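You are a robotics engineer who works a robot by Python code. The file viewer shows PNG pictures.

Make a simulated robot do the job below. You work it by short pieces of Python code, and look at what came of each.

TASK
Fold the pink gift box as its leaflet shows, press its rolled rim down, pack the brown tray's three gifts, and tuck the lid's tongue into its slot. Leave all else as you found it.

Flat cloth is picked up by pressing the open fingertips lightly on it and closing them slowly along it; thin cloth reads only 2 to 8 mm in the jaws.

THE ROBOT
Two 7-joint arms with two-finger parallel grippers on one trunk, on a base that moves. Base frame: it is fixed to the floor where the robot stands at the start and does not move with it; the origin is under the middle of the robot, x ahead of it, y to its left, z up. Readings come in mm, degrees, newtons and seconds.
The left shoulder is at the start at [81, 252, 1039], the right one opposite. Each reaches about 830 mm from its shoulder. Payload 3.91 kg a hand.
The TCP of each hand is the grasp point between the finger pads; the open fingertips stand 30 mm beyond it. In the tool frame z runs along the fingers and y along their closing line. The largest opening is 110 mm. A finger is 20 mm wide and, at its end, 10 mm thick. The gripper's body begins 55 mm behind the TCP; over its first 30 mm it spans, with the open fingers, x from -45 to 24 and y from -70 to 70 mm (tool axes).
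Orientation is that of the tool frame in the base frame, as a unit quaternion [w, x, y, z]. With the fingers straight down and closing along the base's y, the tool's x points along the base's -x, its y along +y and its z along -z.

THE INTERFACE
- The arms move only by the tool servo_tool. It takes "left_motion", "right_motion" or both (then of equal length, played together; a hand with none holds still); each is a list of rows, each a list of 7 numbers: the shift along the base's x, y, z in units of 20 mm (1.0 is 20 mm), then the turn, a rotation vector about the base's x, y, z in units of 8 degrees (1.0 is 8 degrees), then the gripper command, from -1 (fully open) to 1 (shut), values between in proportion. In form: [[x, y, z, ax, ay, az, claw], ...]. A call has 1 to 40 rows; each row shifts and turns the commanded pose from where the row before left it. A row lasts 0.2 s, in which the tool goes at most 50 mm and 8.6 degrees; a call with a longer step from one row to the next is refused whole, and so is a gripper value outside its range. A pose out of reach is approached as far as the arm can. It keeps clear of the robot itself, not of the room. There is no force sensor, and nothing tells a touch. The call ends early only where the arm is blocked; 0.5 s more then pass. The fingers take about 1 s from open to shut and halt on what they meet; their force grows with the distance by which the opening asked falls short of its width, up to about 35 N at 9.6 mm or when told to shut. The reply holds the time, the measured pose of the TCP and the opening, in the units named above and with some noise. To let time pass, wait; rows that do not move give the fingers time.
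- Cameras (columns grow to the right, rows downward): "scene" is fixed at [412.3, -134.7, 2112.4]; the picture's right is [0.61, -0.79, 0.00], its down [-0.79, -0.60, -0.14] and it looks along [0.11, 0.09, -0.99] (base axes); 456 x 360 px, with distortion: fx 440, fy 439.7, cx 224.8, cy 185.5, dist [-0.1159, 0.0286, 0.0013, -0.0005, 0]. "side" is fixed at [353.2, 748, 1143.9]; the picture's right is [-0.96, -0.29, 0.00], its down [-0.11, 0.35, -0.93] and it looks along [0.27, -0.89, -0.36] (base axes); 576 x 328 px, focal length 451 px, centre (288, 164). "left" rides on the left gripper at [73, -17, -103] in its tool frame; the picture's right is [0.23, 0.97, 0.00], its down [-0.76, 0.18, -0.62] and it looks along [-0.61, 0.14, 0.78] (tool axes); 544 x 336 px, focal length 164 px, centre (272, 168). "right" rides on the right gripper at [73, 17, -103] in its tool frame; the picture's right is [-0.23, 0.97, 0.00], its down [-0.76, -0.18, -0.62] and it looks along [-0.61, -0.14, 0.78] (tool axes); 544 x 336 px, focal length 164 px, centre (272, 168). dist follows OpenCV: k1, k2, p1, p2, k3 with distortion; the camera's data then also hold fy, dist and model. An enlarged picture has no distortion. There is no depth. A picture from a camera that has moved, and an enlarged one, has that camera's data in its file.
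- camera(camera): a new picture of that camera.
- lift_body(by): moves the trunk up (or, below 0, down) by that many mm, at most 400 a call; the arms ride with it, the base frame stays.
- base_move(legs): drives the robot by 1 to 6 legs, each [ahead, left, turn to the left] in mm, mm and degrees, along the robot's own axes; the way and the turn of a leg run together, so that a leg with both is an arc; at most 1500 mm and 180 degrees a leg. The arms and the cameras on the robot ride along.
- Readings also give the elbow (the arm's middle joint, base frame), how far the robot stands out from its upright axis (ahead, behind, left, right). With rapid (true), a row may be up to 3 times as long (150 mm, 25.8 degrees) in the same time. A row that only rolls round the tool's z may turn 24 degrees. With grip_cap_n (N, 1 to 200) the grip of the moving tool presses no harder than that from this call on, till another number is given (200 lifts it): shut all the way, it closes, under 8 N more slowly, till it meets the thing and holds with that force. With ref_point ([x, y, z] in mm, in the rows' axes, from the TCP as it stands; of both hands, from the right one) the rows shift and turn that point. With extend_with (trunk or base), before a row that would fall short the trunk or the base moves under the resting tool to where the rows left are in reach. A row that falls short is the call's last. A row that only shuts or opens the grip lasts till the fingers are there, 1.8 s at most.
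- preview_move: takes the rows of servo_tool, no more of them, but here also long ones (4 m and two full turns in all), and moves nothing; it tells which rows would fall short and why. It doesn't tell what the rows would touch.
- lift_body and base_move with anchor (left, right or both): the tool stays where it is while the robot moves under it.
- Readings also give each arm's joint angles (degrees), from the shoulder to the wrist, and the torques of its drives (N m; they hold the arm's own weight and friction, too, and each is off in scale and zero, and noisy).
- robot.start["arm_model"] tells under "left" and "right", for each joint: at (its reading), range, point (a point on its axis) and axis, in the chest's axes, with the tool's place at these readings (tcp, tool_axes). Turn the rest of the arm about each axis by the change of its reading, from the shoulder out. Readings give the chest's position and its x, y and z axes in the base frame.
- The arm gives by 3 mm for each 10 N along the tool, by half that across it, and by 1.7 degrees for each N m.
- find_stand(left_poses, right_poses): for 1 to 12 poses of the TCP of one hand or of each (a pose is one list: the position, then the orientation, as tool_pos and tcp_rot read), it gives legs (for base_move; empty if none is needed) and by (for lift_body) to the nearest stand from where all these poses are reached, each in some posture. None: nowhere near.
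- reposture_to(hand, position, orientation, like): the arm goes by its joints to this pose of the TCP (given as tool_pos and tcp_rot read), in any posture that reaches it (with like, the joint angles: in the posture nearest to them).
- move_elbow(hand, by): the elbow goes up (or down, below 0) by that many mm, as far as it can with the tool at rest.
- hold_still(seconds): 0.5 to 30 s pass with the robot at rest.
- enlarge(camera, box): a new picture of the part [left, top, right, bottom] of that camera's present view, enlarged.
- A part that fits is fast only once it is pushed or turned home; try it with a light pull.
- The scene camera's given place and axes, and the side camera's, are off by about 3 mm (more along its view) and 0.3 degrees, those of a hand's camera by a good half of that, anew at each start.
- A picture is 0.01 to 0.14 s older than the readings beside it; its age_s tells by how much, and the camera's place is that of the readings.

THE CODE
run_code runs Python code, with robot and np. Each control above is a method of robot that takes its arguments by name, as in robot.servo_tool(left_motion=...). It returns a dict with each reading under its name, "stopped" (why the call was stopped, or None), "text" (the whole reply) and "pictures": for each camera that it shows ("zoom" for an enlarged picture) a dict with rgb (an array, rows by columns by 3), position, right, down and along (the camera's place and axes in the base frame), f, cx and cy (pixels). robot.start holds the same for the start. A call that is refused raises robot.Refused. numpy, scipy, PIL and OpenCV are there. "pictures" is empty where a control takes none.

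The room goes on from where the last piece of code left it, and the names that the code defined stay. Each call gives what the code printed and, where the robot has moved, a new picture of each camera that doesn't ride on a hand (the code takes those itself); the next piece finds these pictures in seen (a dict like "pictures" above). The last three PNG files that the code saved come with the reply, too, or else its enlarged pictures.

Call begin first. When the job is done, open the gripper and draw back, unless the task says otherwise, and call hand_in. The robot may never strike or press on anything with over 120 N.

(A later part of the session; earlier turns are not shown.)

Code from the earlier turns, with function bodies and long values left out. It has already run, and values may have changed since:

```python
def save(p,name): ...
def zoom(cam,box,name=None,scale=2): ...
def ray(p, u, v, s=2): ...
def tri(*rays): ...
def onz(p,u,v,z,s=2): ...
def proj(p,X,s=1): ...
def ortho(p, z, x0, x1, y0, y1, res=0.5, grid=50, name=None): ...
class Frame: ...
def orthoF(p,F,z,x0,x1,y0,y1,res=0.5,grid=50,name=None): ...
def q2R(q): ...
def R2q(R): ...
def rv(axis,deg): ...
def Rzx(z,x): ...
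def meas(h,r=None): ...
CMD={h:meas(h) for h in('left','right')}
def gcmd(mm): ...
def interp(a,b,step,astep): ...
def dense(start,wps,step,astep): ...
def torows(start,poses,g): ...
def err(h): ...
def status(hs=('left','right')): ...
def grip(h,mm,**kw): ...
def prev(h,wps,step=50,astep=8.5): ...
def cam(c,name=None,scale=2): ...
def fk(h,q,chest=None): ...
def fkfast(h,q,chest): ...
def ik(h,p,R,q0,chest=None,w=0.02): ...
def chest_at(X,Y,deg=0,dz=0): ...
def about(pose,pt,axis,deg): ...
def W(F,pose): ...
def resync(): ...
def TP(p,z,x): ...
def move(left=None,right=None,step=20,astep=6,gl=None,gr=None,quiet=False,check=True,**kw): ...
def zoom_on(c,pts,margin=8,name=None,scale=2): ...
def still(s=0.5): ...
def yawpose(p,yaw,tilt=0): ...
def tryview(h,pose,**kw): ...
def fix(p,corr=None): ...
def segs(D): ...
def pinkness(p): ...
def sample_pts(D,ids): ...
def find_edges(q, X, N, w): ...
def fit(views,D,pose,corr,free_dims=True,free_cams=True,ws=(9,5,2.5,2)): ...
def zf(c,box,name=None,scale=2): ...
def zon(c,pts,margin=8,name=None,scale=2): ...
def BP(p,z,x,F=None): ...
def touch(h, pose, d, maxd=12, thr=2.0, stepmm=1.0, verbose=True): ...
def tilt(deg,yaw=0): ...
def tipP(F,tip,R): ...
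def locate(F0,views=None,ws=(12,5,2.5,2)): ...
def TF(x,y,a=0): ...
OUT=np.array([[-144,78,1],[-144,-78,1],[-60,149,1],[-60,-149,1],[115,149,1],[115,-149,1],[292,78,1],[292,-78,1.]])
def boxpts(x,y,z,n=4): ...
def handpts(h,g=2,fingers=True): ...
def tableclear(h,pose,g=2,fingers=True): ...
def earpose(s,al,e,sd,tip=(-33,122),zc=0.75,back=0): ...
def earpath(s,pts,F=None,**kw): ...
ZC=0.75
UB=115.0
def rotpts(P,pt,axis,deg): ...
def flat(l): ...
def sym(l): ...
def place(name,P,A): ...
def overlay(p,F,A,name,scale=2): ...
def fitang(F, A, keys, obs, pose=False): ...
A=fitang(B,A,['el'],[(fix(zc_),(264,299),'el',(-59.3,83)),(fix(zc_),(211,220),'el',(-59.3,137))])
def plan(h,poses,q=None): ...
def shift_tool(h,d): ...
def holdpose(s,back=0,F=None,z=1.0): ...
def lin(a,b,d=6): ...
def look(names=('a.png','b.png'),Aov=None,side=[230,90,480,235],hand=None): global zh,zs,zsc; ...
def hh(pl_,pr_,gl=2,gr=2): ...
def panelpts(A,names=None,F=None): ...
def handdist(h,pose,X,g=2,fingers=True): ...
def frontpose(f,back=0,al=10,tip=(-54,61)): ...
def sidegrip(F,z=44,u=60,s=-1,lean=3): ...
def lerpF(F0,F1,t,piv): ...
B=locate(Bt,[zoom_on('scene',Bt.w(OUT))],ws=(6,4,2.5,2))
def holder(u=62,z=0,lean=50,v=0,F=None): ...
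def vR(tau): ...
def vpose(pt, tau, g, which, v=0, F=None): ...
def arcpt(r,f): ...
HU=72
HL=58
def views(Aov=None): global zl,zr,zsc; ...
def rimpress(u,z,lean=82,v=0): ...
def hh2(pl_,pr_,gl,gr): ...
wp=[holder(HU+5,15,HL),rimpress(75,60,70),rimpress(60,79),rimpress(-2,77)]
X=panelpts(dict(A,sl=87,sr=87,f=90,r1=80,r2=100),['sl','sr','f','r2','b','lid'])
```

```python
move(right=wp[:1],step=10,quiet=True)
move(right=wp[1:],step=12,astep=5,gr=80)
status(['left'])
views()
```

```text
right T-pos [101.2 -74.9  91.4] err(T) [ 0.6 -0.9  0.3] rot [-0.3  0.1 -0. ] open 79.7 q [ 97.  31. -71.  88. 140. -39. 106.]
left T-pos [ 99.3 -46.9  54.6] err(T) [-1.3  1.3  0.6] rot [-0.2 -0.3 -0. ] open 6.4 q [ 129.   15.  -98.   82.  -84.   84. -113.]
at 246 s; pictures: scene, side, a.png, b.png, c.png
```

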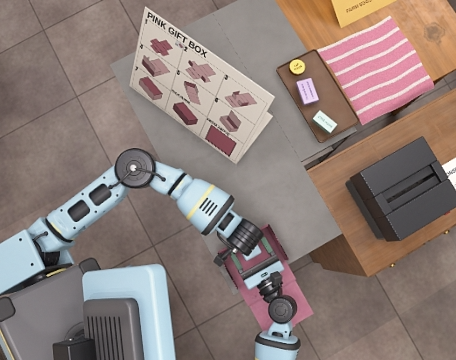

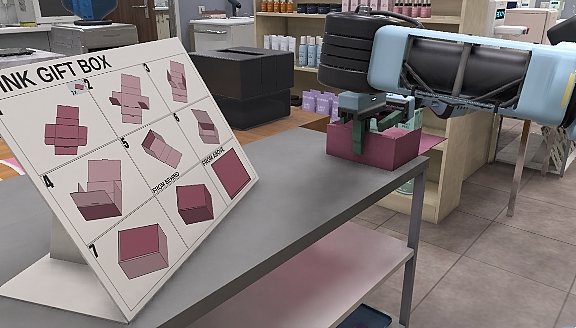

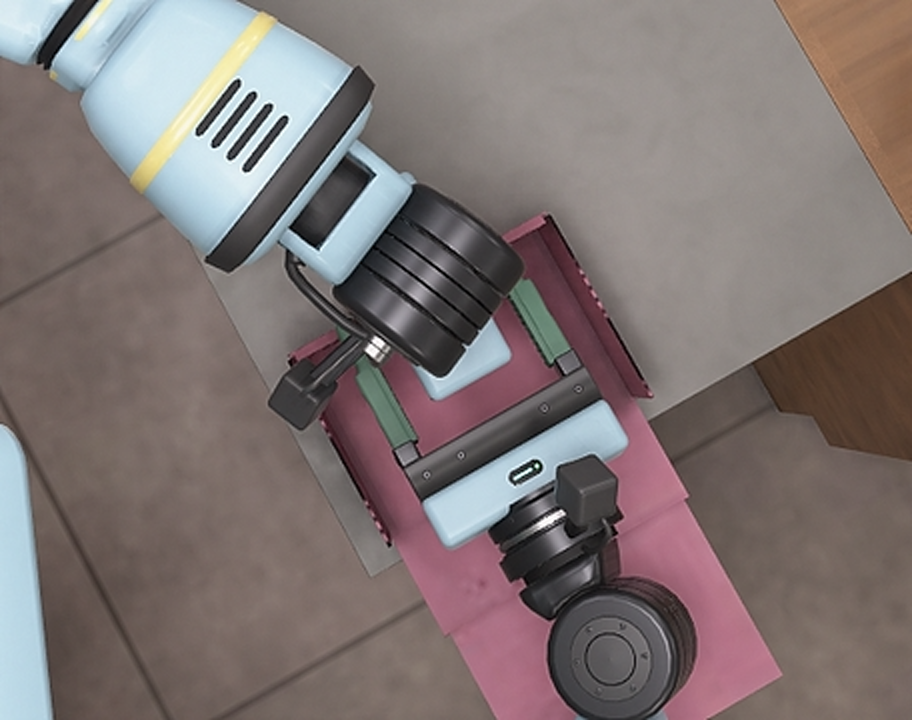

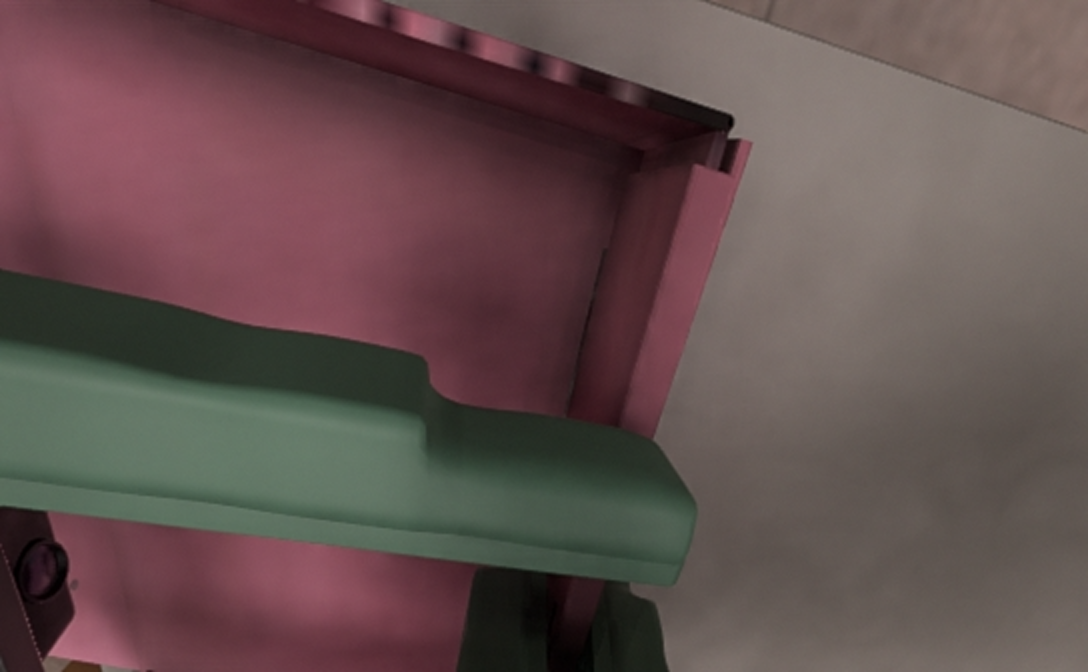

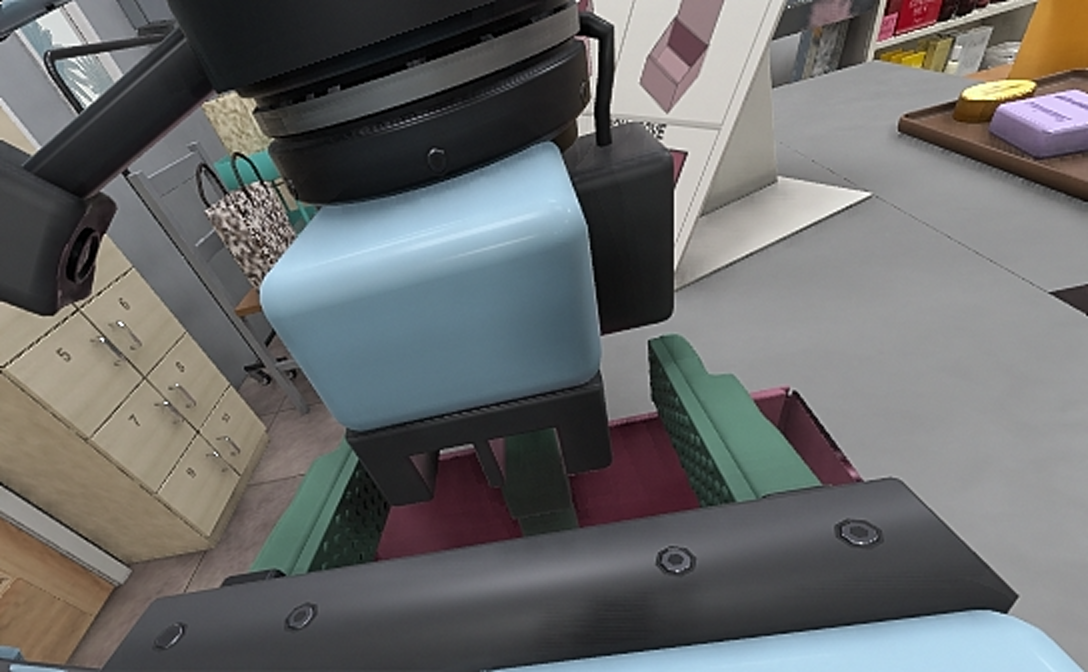

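```python
def lowedge():
    p,R=meas('right'); return B.l(p+30*R[:,2]-10*R[:,0])
for z in[75,74,73,72,71,70,69,68,67,66]:
    r=move(right=[rimpress(-2,z)]*2,quiet=True,check=False); le=lowedge()
    print(z,le,r['right_joint torques'],r['left_opening'],round(meas('left')[0][2]-800,1))
    if le[2]-z>3.4: break
views()
```

```text
75 [-1.1  0.4 76.1] [12.75, 0.93, 4.69, 2.27, 0.63, 0.15, -0.05] 6.4 54.6
74 [-1.3 -0.7 75.1] [12.83, 2.03, 4.56, 2.64, 0.65, 0.18, -0.05] 6.4 54.6
73 [-1.3 -0.7 75.1] [12.96, 1.98, 4.53, 2.47, 0.63, 0.2, -0.01] 6.4 54.6
72 [-3.2 -0.3 73. ] [12.55, 1.09, 4.49, 2.38, 0.6, 0.16, -0.04] 6.4 54.5
71 [-3.3 -0.4 72.9] [12.54, 1.51, 4.25, 2.54, 0.59, 0.17, -0.01] 6.4 54.4
70 [-1.5  0.1 71.6] [12.05, 1.5, 4.02, 2.09, 0.41, 0.12, -0.05] 6.4 53.0
69 [-1.5  0.1 71.3] [11.76, 1.46, 3.75, 1.84, 0.31, 0.05, -0.06] 6.4 53.1
68 [ 0.1 -0.7 70.5] [11.09, 1.91, 2.95, 1.85, 0.08, 0.01, -0.07] 6.3 53.3
67 [ 0.1 -0.7 70.4] [10.57, 1.93, 2.57, 1.37, -0.18, -0.1, -0.09] 6.4 53.4
66 [ 0.2 -0.7 70.1] [9.77, 2.29, 1.8, 1.33, -0.42, -0.17, -0.13] 6.4 53.5
at 251 s; pictures: scene, side, a.png, b.png, c.png
```

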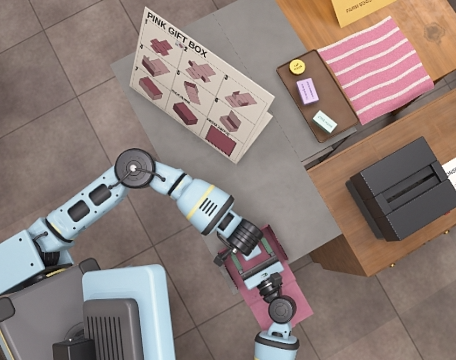

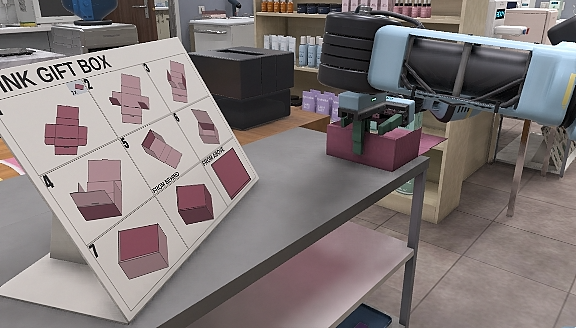

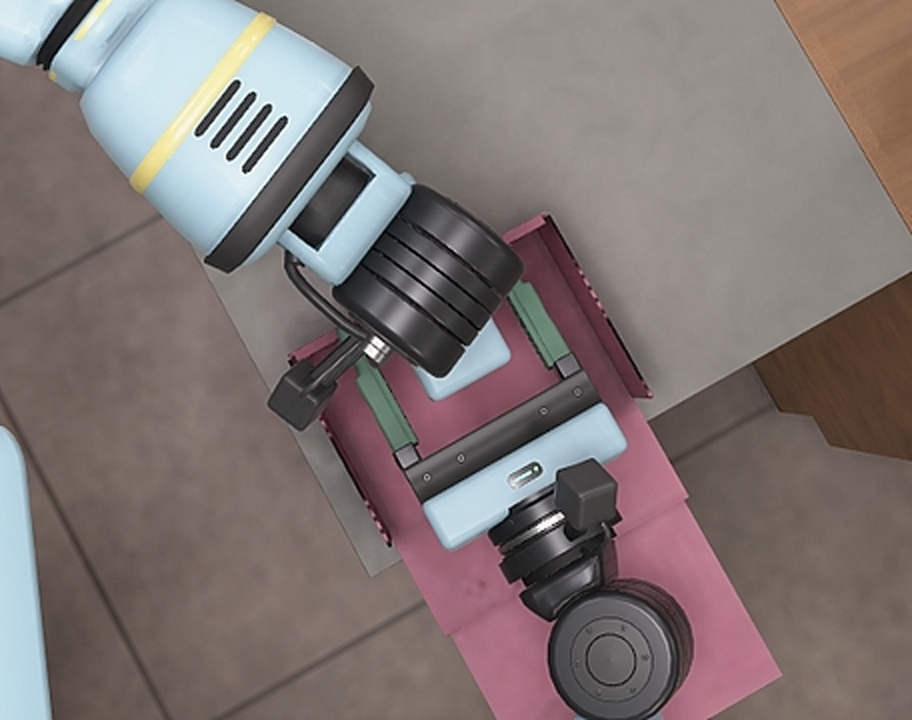

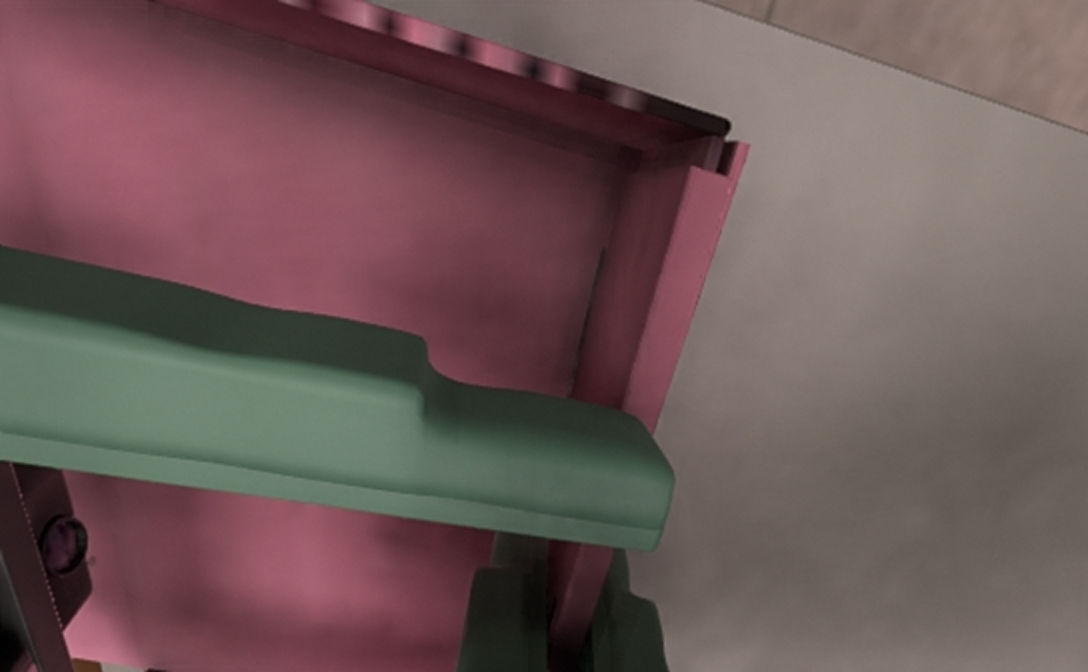

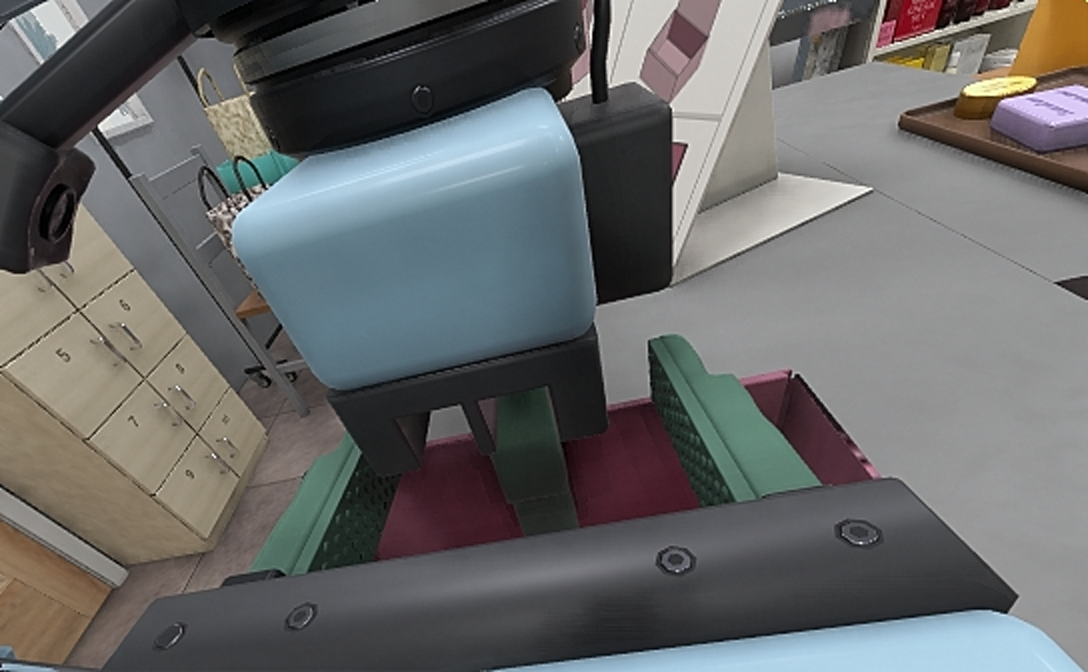

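```python
for z in[65,64,63,62,61]:
    r=move(right=[rimpress(-2,z)]*2,quiet=True,check=False); le=lowedge()
    print(z,le,r['right_joint torques'],r['left_opening'],round(meas('left')[0][2]-800,1))
zl1=zon('left',B.w([[0,-85,70],[0,-60,70],[10,-85,60],[-8,-85,70],[4,-40,0]]),margin=10,name='a.png')
zf('side',[315,95,435,175],'b.png');
```

```text
65 [-1.5 -0.3 70.9] [9.27, 2.47, 1.14, 1.01, -0.69, -0.24, -0.14] 6.4 53.5
64 [-1.5 -0.4 70.8] [8.58, 2.82, 0.57, 0.77, -0.93, -0.32, -0.15] 6.5 53.5
63 [-1.5 -0.4 70.6] [8.78, 3.47, 0.51, 0.95, -1.0, -0.27, -0.12] 6.5 53.5
62 [-1.6 -0.4 70.7] [8.2, 2.59, -0.02, 0.3, -1.26, -0.18, -0.13] 6.5 52.3
61 [-0.1 -0.8 70.5] [7.68, 3.1, -0.53, 0.11, -1.43, -0.41, -0.16] 6.7 52.3
at 254 s; pictures: scene, side, a.png, b.png
```

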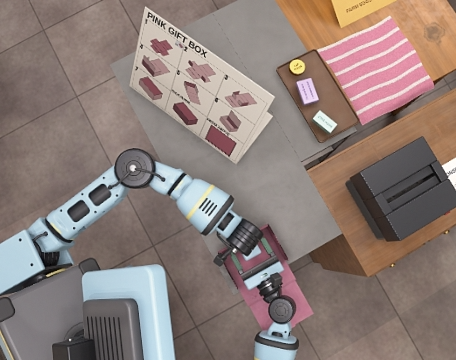

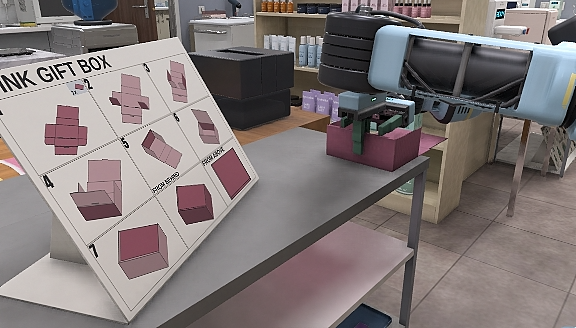

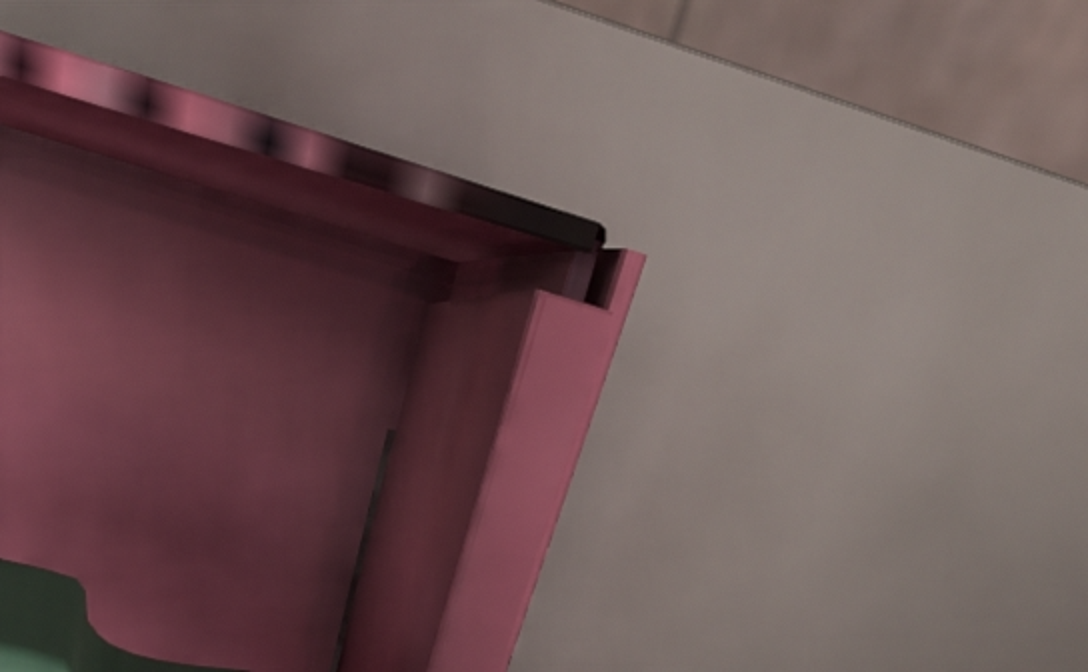

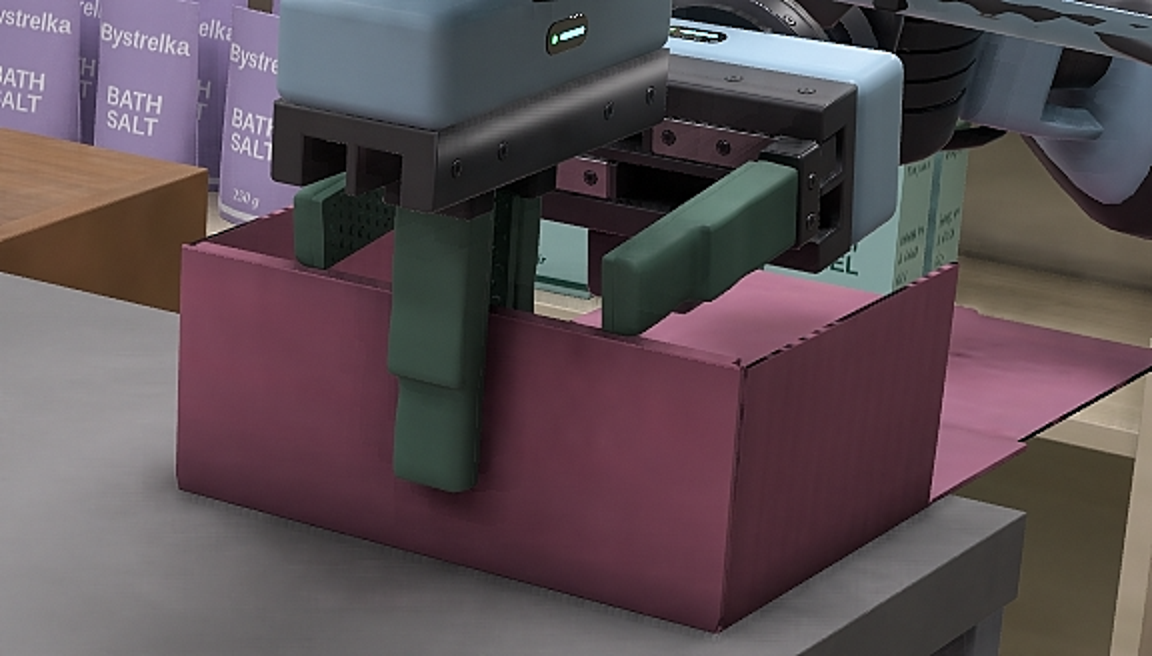

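```python
grip('left',14)
zl1=zon('left',B.w([[0,-85,70],[0,-60,70],[10,-85,60],[-8,-85,70],[4,-40,0]]),margin=10,name='a.png')
move(right=[rimpress(-2,70),rimpress(-2,78)],step=3)
move(right=[rimpress(60,79),rimpress(75,60,70),holder(HU+5,15,HL)],step=15,astep=5)
zr1=zon('right',B.w([[0,-70,0],[0,-20,0],[0,-70,12],[10,-20,0]]),margin=6,name='b.png')
zr=zf('right',[90,0,470,235],'c.png')
```

```text
left opening 13.6
right T-pos [100.7 -74.3  91.4] err(T) [ 0.1 -0.3 -0.7] rot [-0.1  0.1  0. ] open 79.7 q [ 96.  31. -70.  88. 139. -40. 106.]
right T-pos [ 100.2 -151.    41. ] err(T) [-0.4 -0.9  0.1] rot [ 0.2  0.1 -0.2] open 79.7 q [105.  40. -80.  91. 123. -48. 121.]
at 260 s; pictures: scene, side, a.png, b.png, c.png
```

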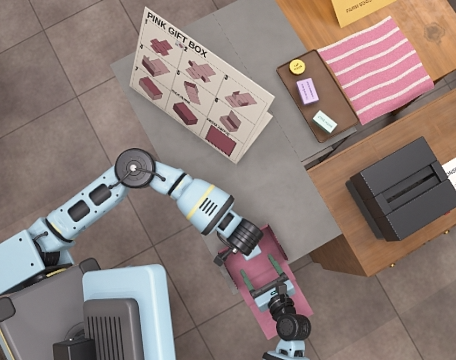

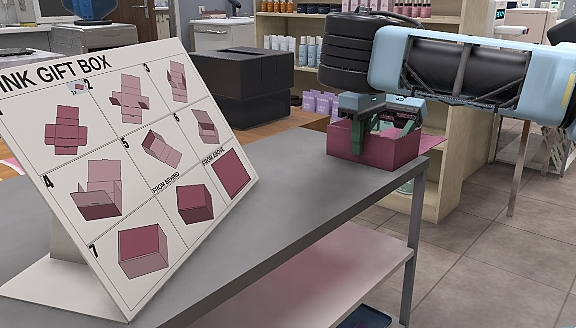

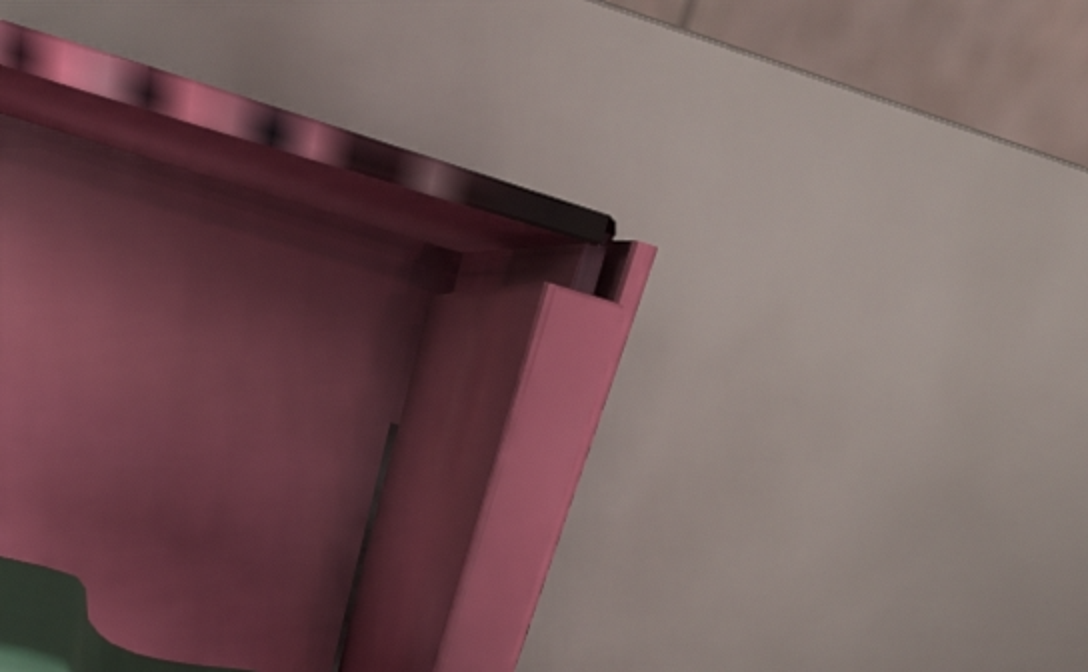

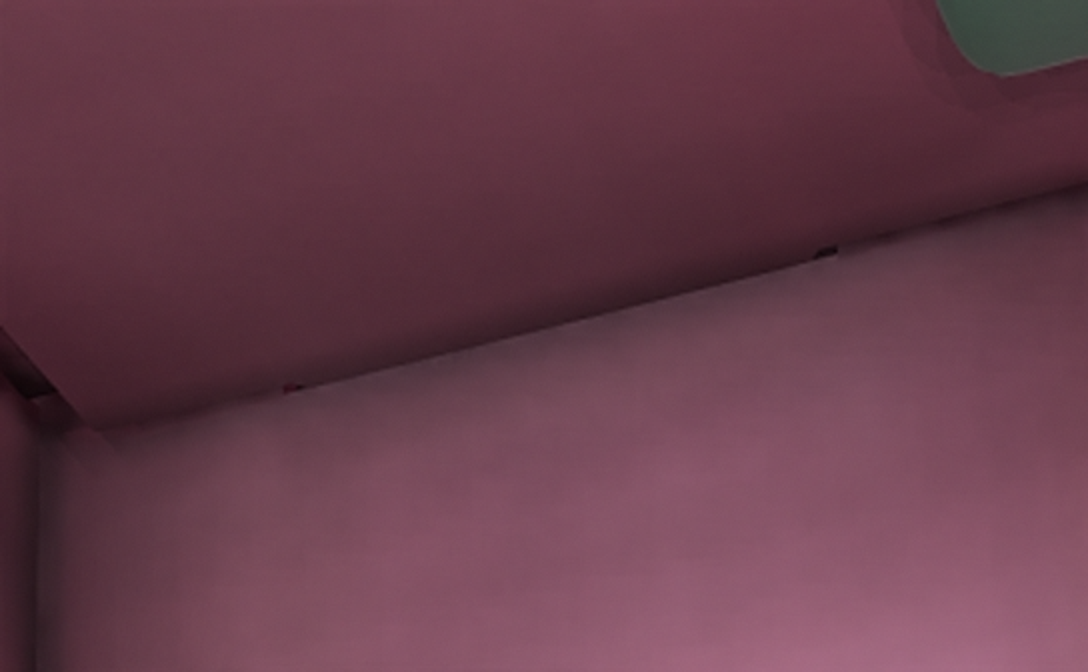

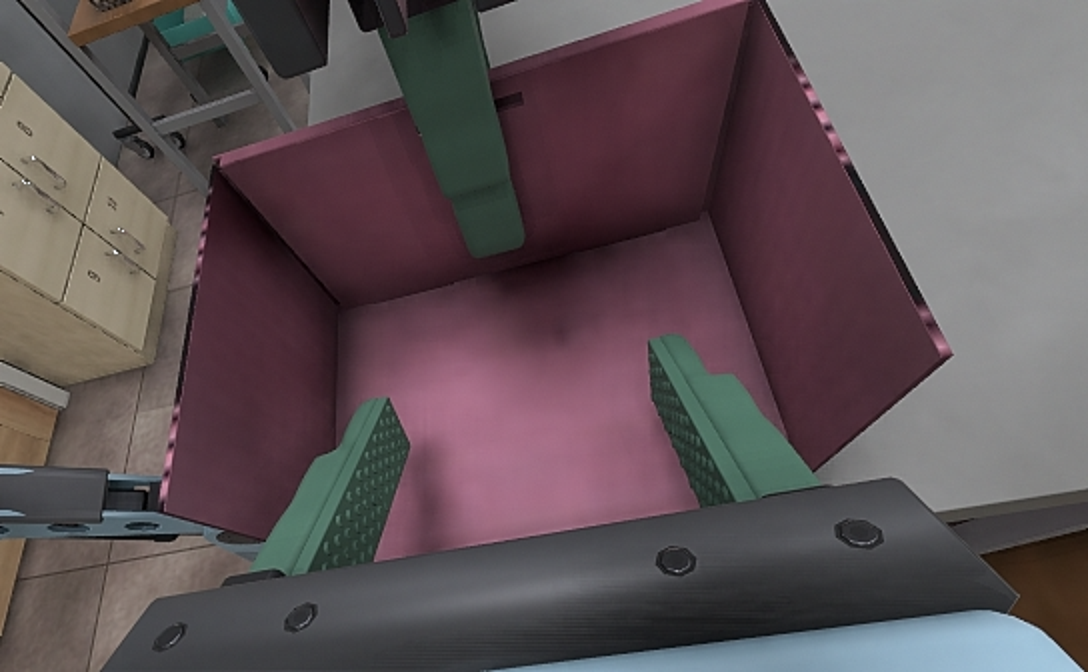

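```python
grip('left',30)
move(left=[vpose((-14,95),90,30,'N'),vpose((-90,120),60,30,'N')],step=15)
A.update(sl=88.5,sr=88.5,el=88,er=88,f=88.5,r1=90,r2=88)
zc_=zoom_on('scene',B.w(OUT)); B=locate(B,[zc_],ws=(4,2.5,2))
views(A)
```

```text
left opening 29.8
left T-pos [ 98.6  47.1 154.6] err(T) [-1.9  2.8  1.1] rot [ 0.1 -0.4  0.1] open 29.8 q [ 126.   42.  -81.   94.  -70.   77. -128.]
[('scene', 42, 0.18)]
box in T [101.2 -47.9] angle -90.14
at 263 s; pictures: scene, side, a.png, b.png, c.png
```

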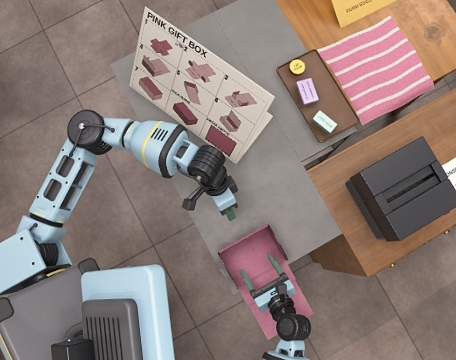

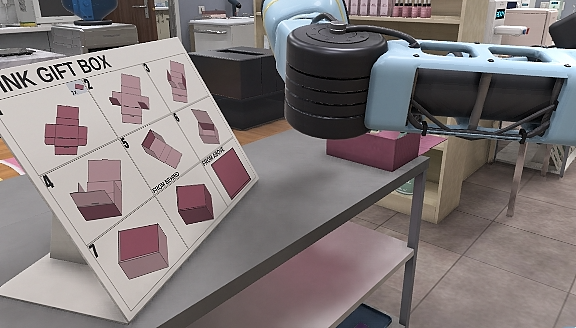

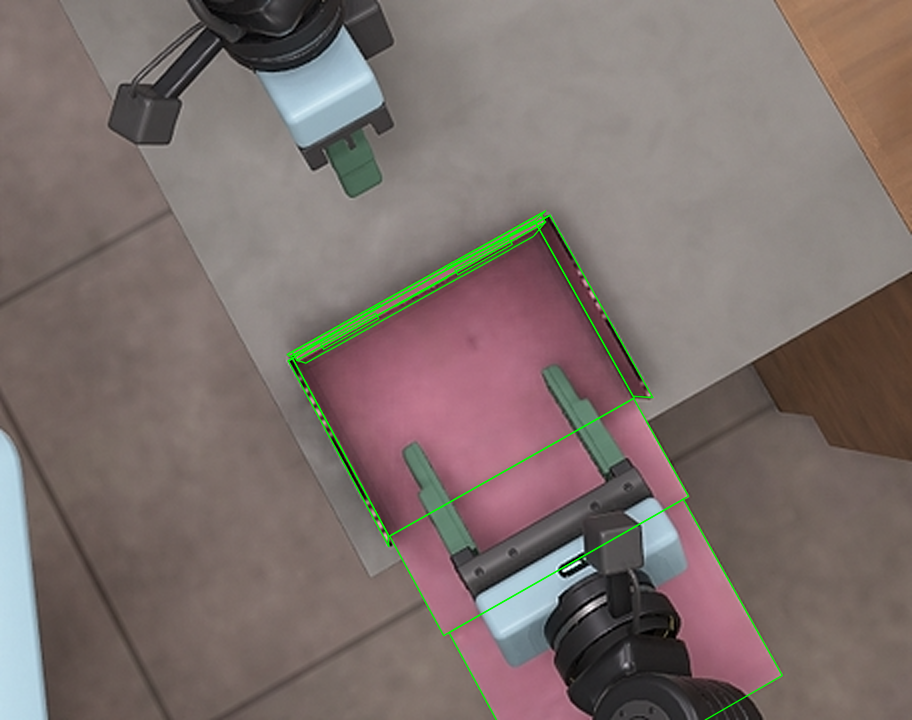

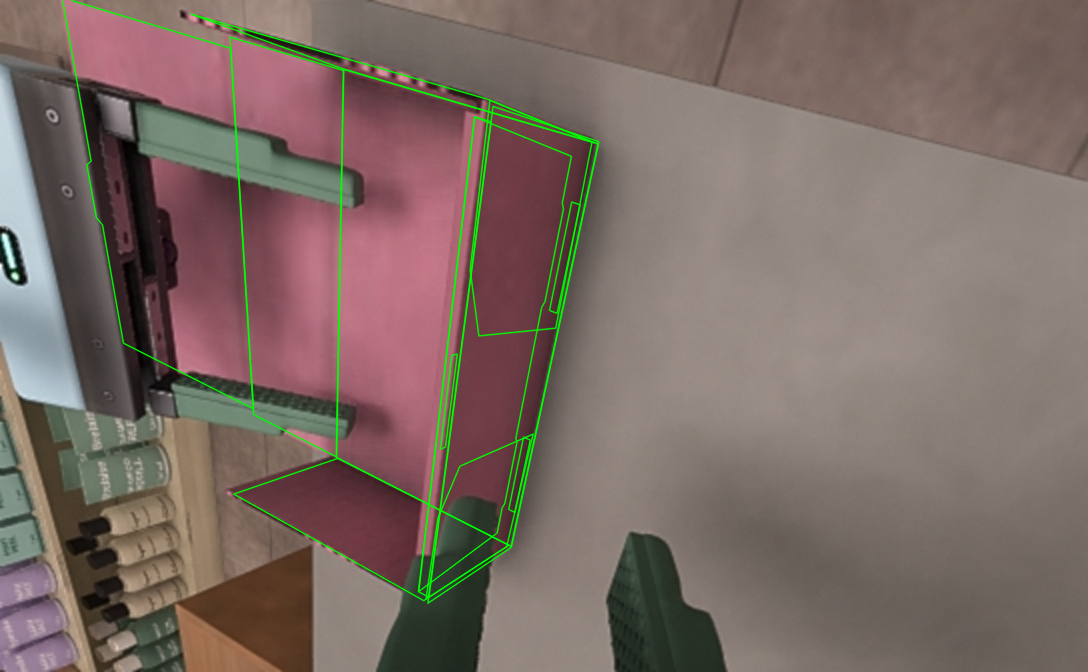

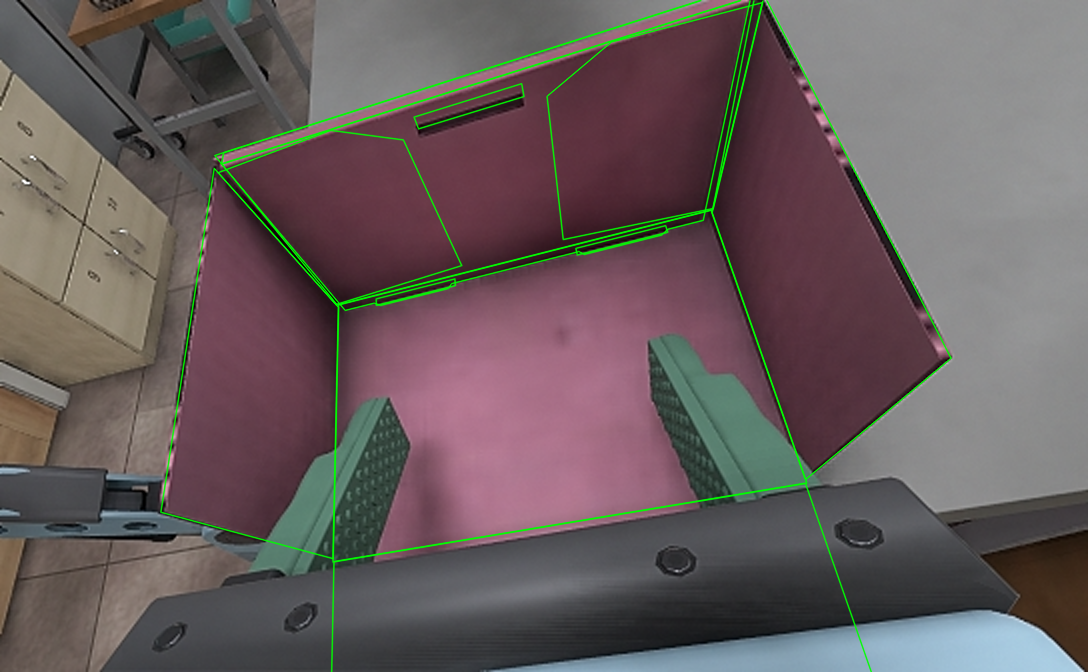

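```python
slotpts=B.w([[3,-22,55],[3,22,55],[3,-22,72],[3,22,72]])
s1=zon('right',slotpts,margin=5,name='a.png')
a=np.radians(75); Rlow=Rzx([-np.sin(a),0,-np.cos(a)],[0.0,0.0,1])
move(right=[holder(120,40,HL),tipP(B,[140,0,35],Rlow)],step=15,astep=6); still()
s2=zon('right',slotpts,margin=5,name='b.png')
move(right=[holder(60,60,30)],step=15,astep=6); still()
s3=zon('right',slotpts,margin=5,name='c.png')
for s in(s1,s2,s3): print(B.l(s['position']))
```

```text
right T-pos [ 101.4 -218.3   44.6] err(T) [ 0.6 -1.4  1.8] rot [ 0.1  0.1 -0. ] open 79.7 q [ 90.  46. -66.  86. 141. -55.  98.]
right T-pos [ 102.4 -125.5   92.7] err(T) [ 1.4 -2.6  0.2] rot [ 0.1  0.  -0. ] open 79.7 q [124.  29. -89.  90. 106. -65. 148.]
[154.4  16.1 154.1]
[251.7  17.9 137. ]
[ 67.8  15.4 215.5]
at 268 s; pictures: scene, side, a.png, b.png, c.png
```

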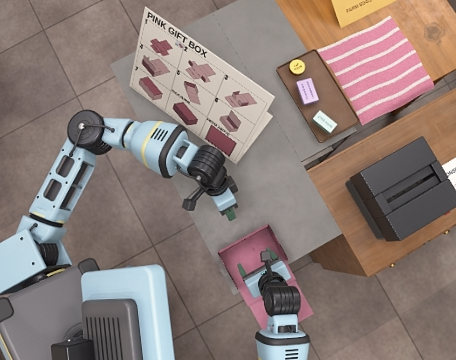

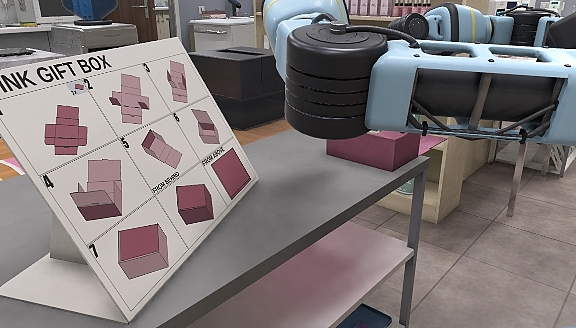

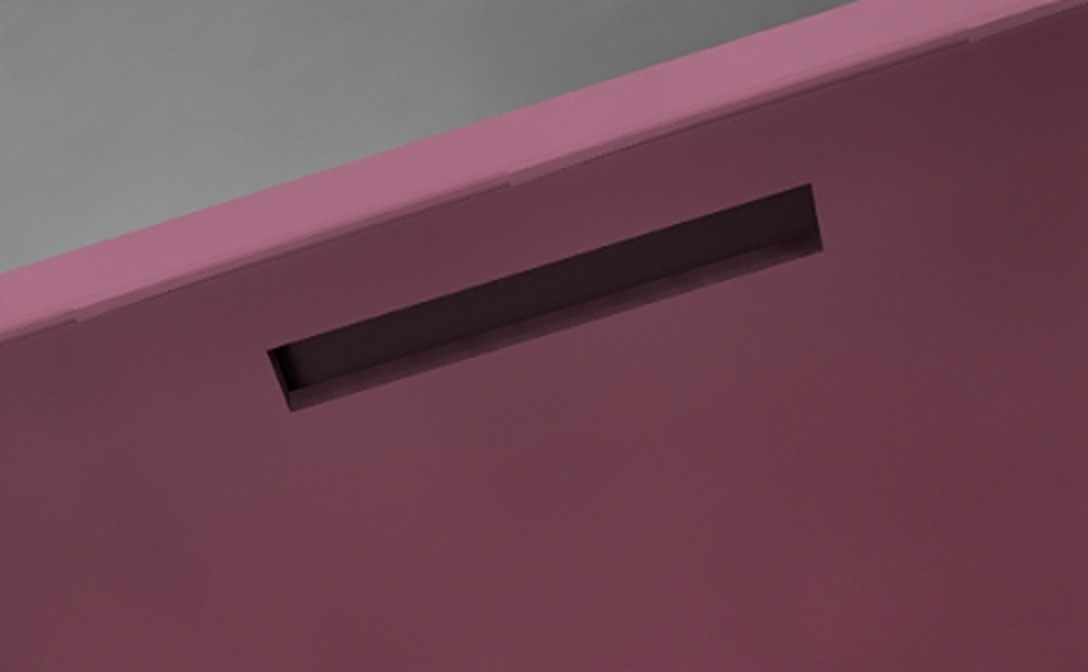

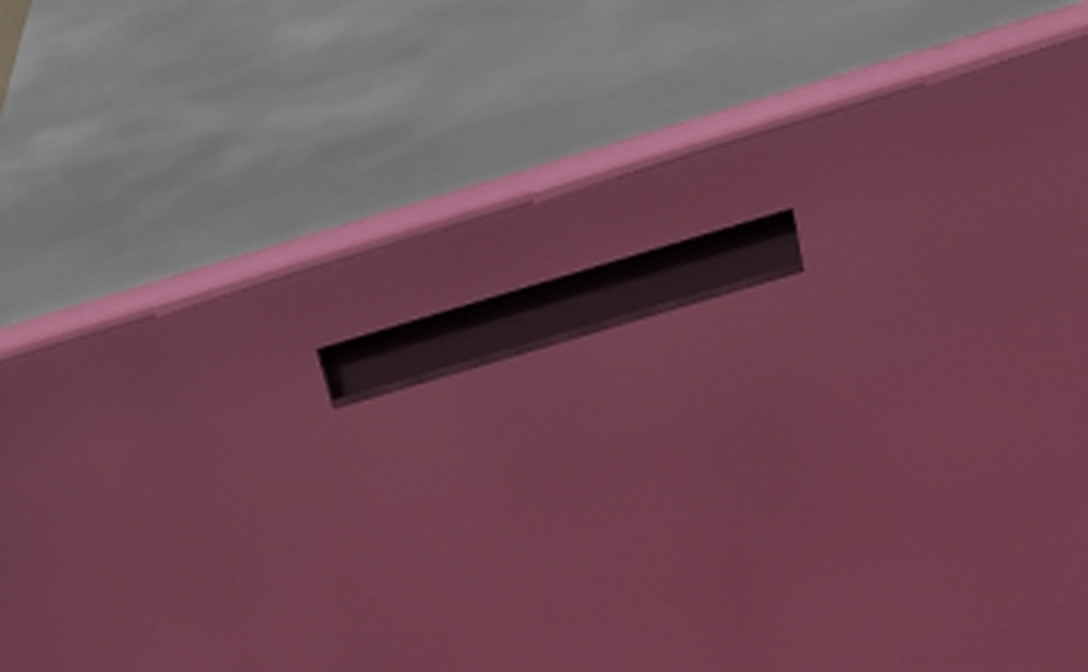

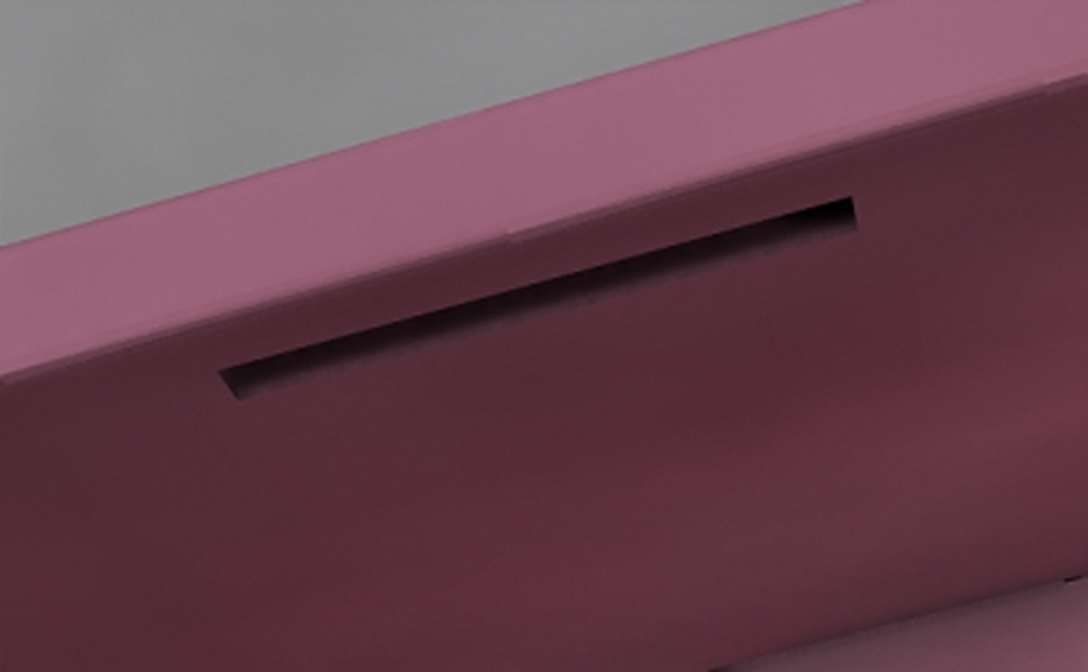

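```python
for a_,b_,c_ in[((267,351),(317,350),(219,371)),((811,183),(793,208),(852,197)),((291,411),(334,408),(239,400)),((823,249),(803,270),(857,228))]:
    x,e=tri(ray(s1,*a_),ray(s2,*b_),ray(s3,*c_)); print(B.l(x),e)
def backrod(b,back=0,al=12,r=47,ins=24,off=11.2,F=None):
    a=np.radians(al); d=np.array([-np.sin(a),np.cos(a),0]); x=np.array([np.cos(a),np.sin(a),0])
    P=(np.array([UB+r,-80.6+ins,ZC-off])-(30+back)*d,Rzx(d,x))
    return W(F or B,about(P,[UB,0,ZC],[0,1,0],-b))
seqR=[(b,backrod(b)) for b in(-8,0,30,60,90)]
print([(b,round(tableclear('right',p))) for b,p in seqR])
plan('right',seqR)
wpR=[holder(150,90,40),tipP(B,[190,-130,70],Rzx([-0.4,0.5,-0.75],[0.2,-0.8,-0.6])),tipP(B,[175,-125,10],Rzx([-0.25,0.85,-0.4],[0.9,0.2,-0.3])),backrod(-10,back=60)]
X=panelpts(A)
print([round(handdist('right',p,X,2)) for p in dense(CMD['right'],wpR,25,8)])
prev('right',wpR+[p for b,p in seqR])
```

```text
[  3.6 -16.2  63.7] [0.5, 1.1, 0.7]
[ 3.4 16.5 63.7] [0.5, 1.1, 0.8]
[  3.7 -16.2  60.3] [0.5, 1.1, 0.7]
[ 3.4 16.5 60.1] [0.5, 1.1, 0.8]
[(-8, 19), (0, 22), (30, 24), (60, 30), (90, 38)]
right -8 [ 17.  10. -24. 125. 136.  20. 142.] 0.0 elbow [-444. -386.  -80.] wrist [-171. -253.  -23.]
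right 0 [ 20.  15. -27. 127. 138.  27. 136.] 0.0 elbow [-429. -411.  -78.] wrist [-171. -255.  -11.]
right 30 [ 32.  26. -39. 134. 143.  50. 112.] 0.0 elbow [-362. -470.  -62.] wrist [-171. -248.   37.]
right 60 [ 44.  26. -49. 136. 145.  70.  83.] 0.0 elbow [-301. -466.  -54.] wrist [-171. -218.   75.]
right 90 [ 42.  12. -48. 134. 138.  75.  44.] 0.0 elbow [-310. -389.  -78.] wrist [-171. -173.   94.]
[68, 72, 76, 85, 77, 70, 64, 60, 58, 57, 54, 51, 51, 53, 57, 62, 65, 68, 73, 79, 77, 73, 68, 64, 60, 57, 53, 50, 47, 44, 42, 38, 35, 34, 35]
right 12 rows: right hand would fall short: row 4, 5, 6, 7, 8, 9, 10 (row 4: joint 4 at its end (1 is at the shoulder); short by 11.0 mm and 8.0 degrees; another posture of the arm reaches the last pose; with extend_with the robot looks for a place from which the rows are in reach)
at 268 s; pictures: scene, side
```

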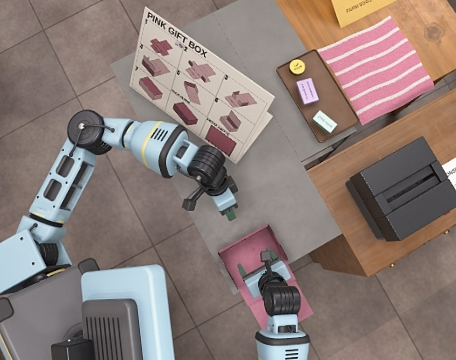

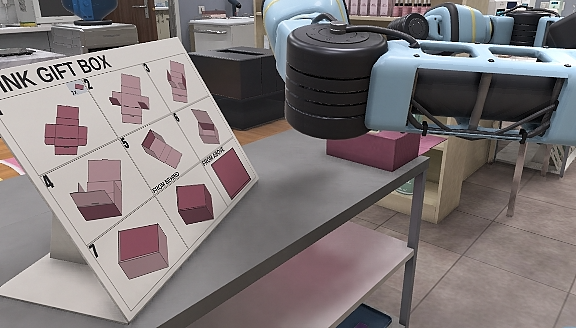

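```python
def pushR(lean=90,yaw=0):
    a=np.radians(lean); return rv([0,0,1],yaw)@Rzx([-np.sin(a),0,-np.cos(a)],[-np.cos(a),0,np.sin(a)])
def backpush(b,r,lean=90,gap=0):
    R=pushR(lean); bb=np.radians(b)
    pt=np.array([UB+r*np.cos(bb),0,ZC+r*np.sin(bb)])+(0.75+gap)*np.array([np.sin(bb),0,-np.cos(bb)])
    return tipP(B,pt-10*R[:,0],R)    # upper edge of the tips on the wall
sched=[(0,160),(10,160),(20,160),(30,158),(40,140),(50,115),(60,90),(70,68),(78,56),(84,54),(89,54)]
seqR=[((b,r),backpush(b,r)) for b,r in sched]
wpR=[holder(160,80,55),tipP(B,[315,0,50],pushR(75)),tipP(B,[315,0,-25],pushR(90)),backpush(0,160,gap=12)]
print([round(handdist('right',p,panelpts(A),50)) for p in dense(CMD['right'],wpR,25,8)])
print([(x,round(handdist('right',p,panelpts(dict(A,b=x[0]),['b','lid']),50,fingers=False)),round(tableclear('right',p,50))) for x,p in seqR])
plan('right',[('w',p) for p in wpR]+seqR[::3])
prev('right',wpR+[p for b,p in seqR])
```

```text
[46, 48, 49, 57, 69, 75, 69, 63, 57, 51, 45, 46, 30, 22, 20, 26, 14, 13]
[((0, 160), 65, 145), ((10, 160), 66, 143), ((20, 160), 67, 140), ((30, 158), 67, 136), ((40, 140), 57, 116), ((50, 115), 57, 91), ((60, 90), 67, 66), ((70, 68), 76, 45), ((78, 56), 81, 35), ((84, 54), 84, 34), ((89, 54), 86, 35)]
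right w [103.  48. -66.  93. 120. -64. 125.] 0.0 elbow [-147. -568.  173.] wrist [ 100. -388.  216.]
right w [ 73.  47. -27.  72. 128. -88.  99.] 0.0 elbow [-208. -574.   81.] wrist [ 100. -575.  107.]
right w [ 68.  34. -18.  52. 128. -98.  84.] 0.0 elbow [-197. -520.   31.] wrist [ 100. -583.  -25.]
right w [ 65.  32. -18.  60. 126. -93.  87.] 0.0 elbow [-204. -509.   17.] wrist [ 100. -543.  -22.]
right (0, 160) [ 65.  33. -16.  62. 126. -92.  89.] 0.0 elbow [-206. -511.   17.] wrist [ 100. -543.  -10.]
right (30, 158) [ 66.  34. -14.  76. 127. -86. 103.] 0.0 elbow [-205. -520.   25.] wrist [ 100. -520.   69.]
right (60, 90) [ 65.  27. -19.  83. 120. -77. 107.] 0.0 elbow [-197. -483.    5.] wrist [ 100. -429.   68.]
right (84, 54) [ 64.  23. -21.  82. 117. -74. 105.] 0.0 elbow [-196. -459.   -7.] wrist [ 100. -389.   44.]
right 21 rows: every row is in reach
at 268 s; pictures: scene, side
```

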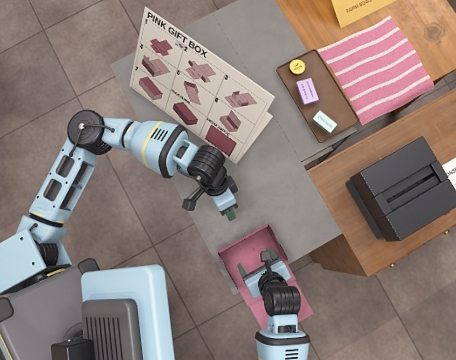

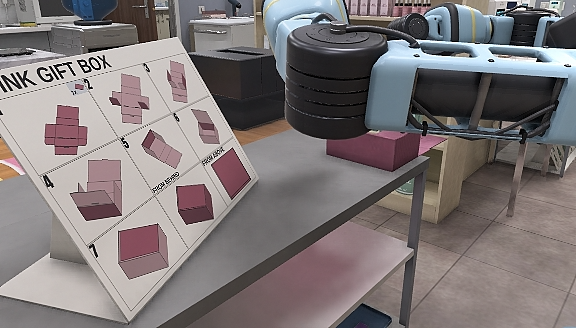

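```python
move(right=wpR,step=25,astep=8,gr=50)
def frontgrip(z=25,v=0,F=None,tau=90): return tipP(F or B,[0.3,v,z],vR(tau)[0])
move(left=[frontgrip(95)],step=20,gl=26)
move(left=[frontgrip(25)],step=12)
grip('left',12); grip('left',3.5); status(['left'])
move(right=[backpush(b,160) for b in range(0,31,3)],step=10)
status(['left'])
zsc=zon('scene',B.w(OUT)); overlay(zsc,B,dict(A,b=30),'a.png'); zl=fix(cam('left')|{'cam':'left'}); overlay(zl,B,dict(A,b=30),'b.png');
```

```text
right T-pos [ 100.6 -354.3  -20.7] err(T) [ 0.1 -1.4  1.3] rot [-0.   0.1 -0.2] open 49.6 q [ 71.  41. -38.  61. 144. -85.  81.]
left T-pos [100.6 -46.4 125.9] err(T) [-0.6  1.8  0.9] rot [ 0.2  0.2 -0.1] open 25.7 q [ 134.   14.  -92.   80.  -80.   93. -115.]
left T-pos [ 98.5 -47.9  56.3] err(T) [-2.7  0.3  1.3] rot [ 0.3  0.1 -0.2] open 25.7 q [ 130.   15.  -98.   82.  -84.   85. -114.]
left opening 11.6
left opening 6.2
left T-pos [ 98.7 -47.9  55.9] err(T) [-2.5  0.3  0.9] rot [ 0.3  0.2 -0.2] open 6.2 q [ 130.   15.  -98.   82.  -83.   85. -114.]
right T-pos [  99.4 -333.2   70.9] err(T) [-1.1 -1.4  0.8] rot [-0.2  0.1 -0.1] open 49.6 q [ 73.  46. -35.  77. 144. -77.  94.]
left T-pos [ 98.6 -47.7  55.8] err(T) [-2.6  0.5  0.8] rot [-0.   0.1 -0.2] open 6.2 q [ 129.   15.  -97.   82.  -84.   85. -114.]
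at 280 s; pictures: scene, side, a.png, b.png
```

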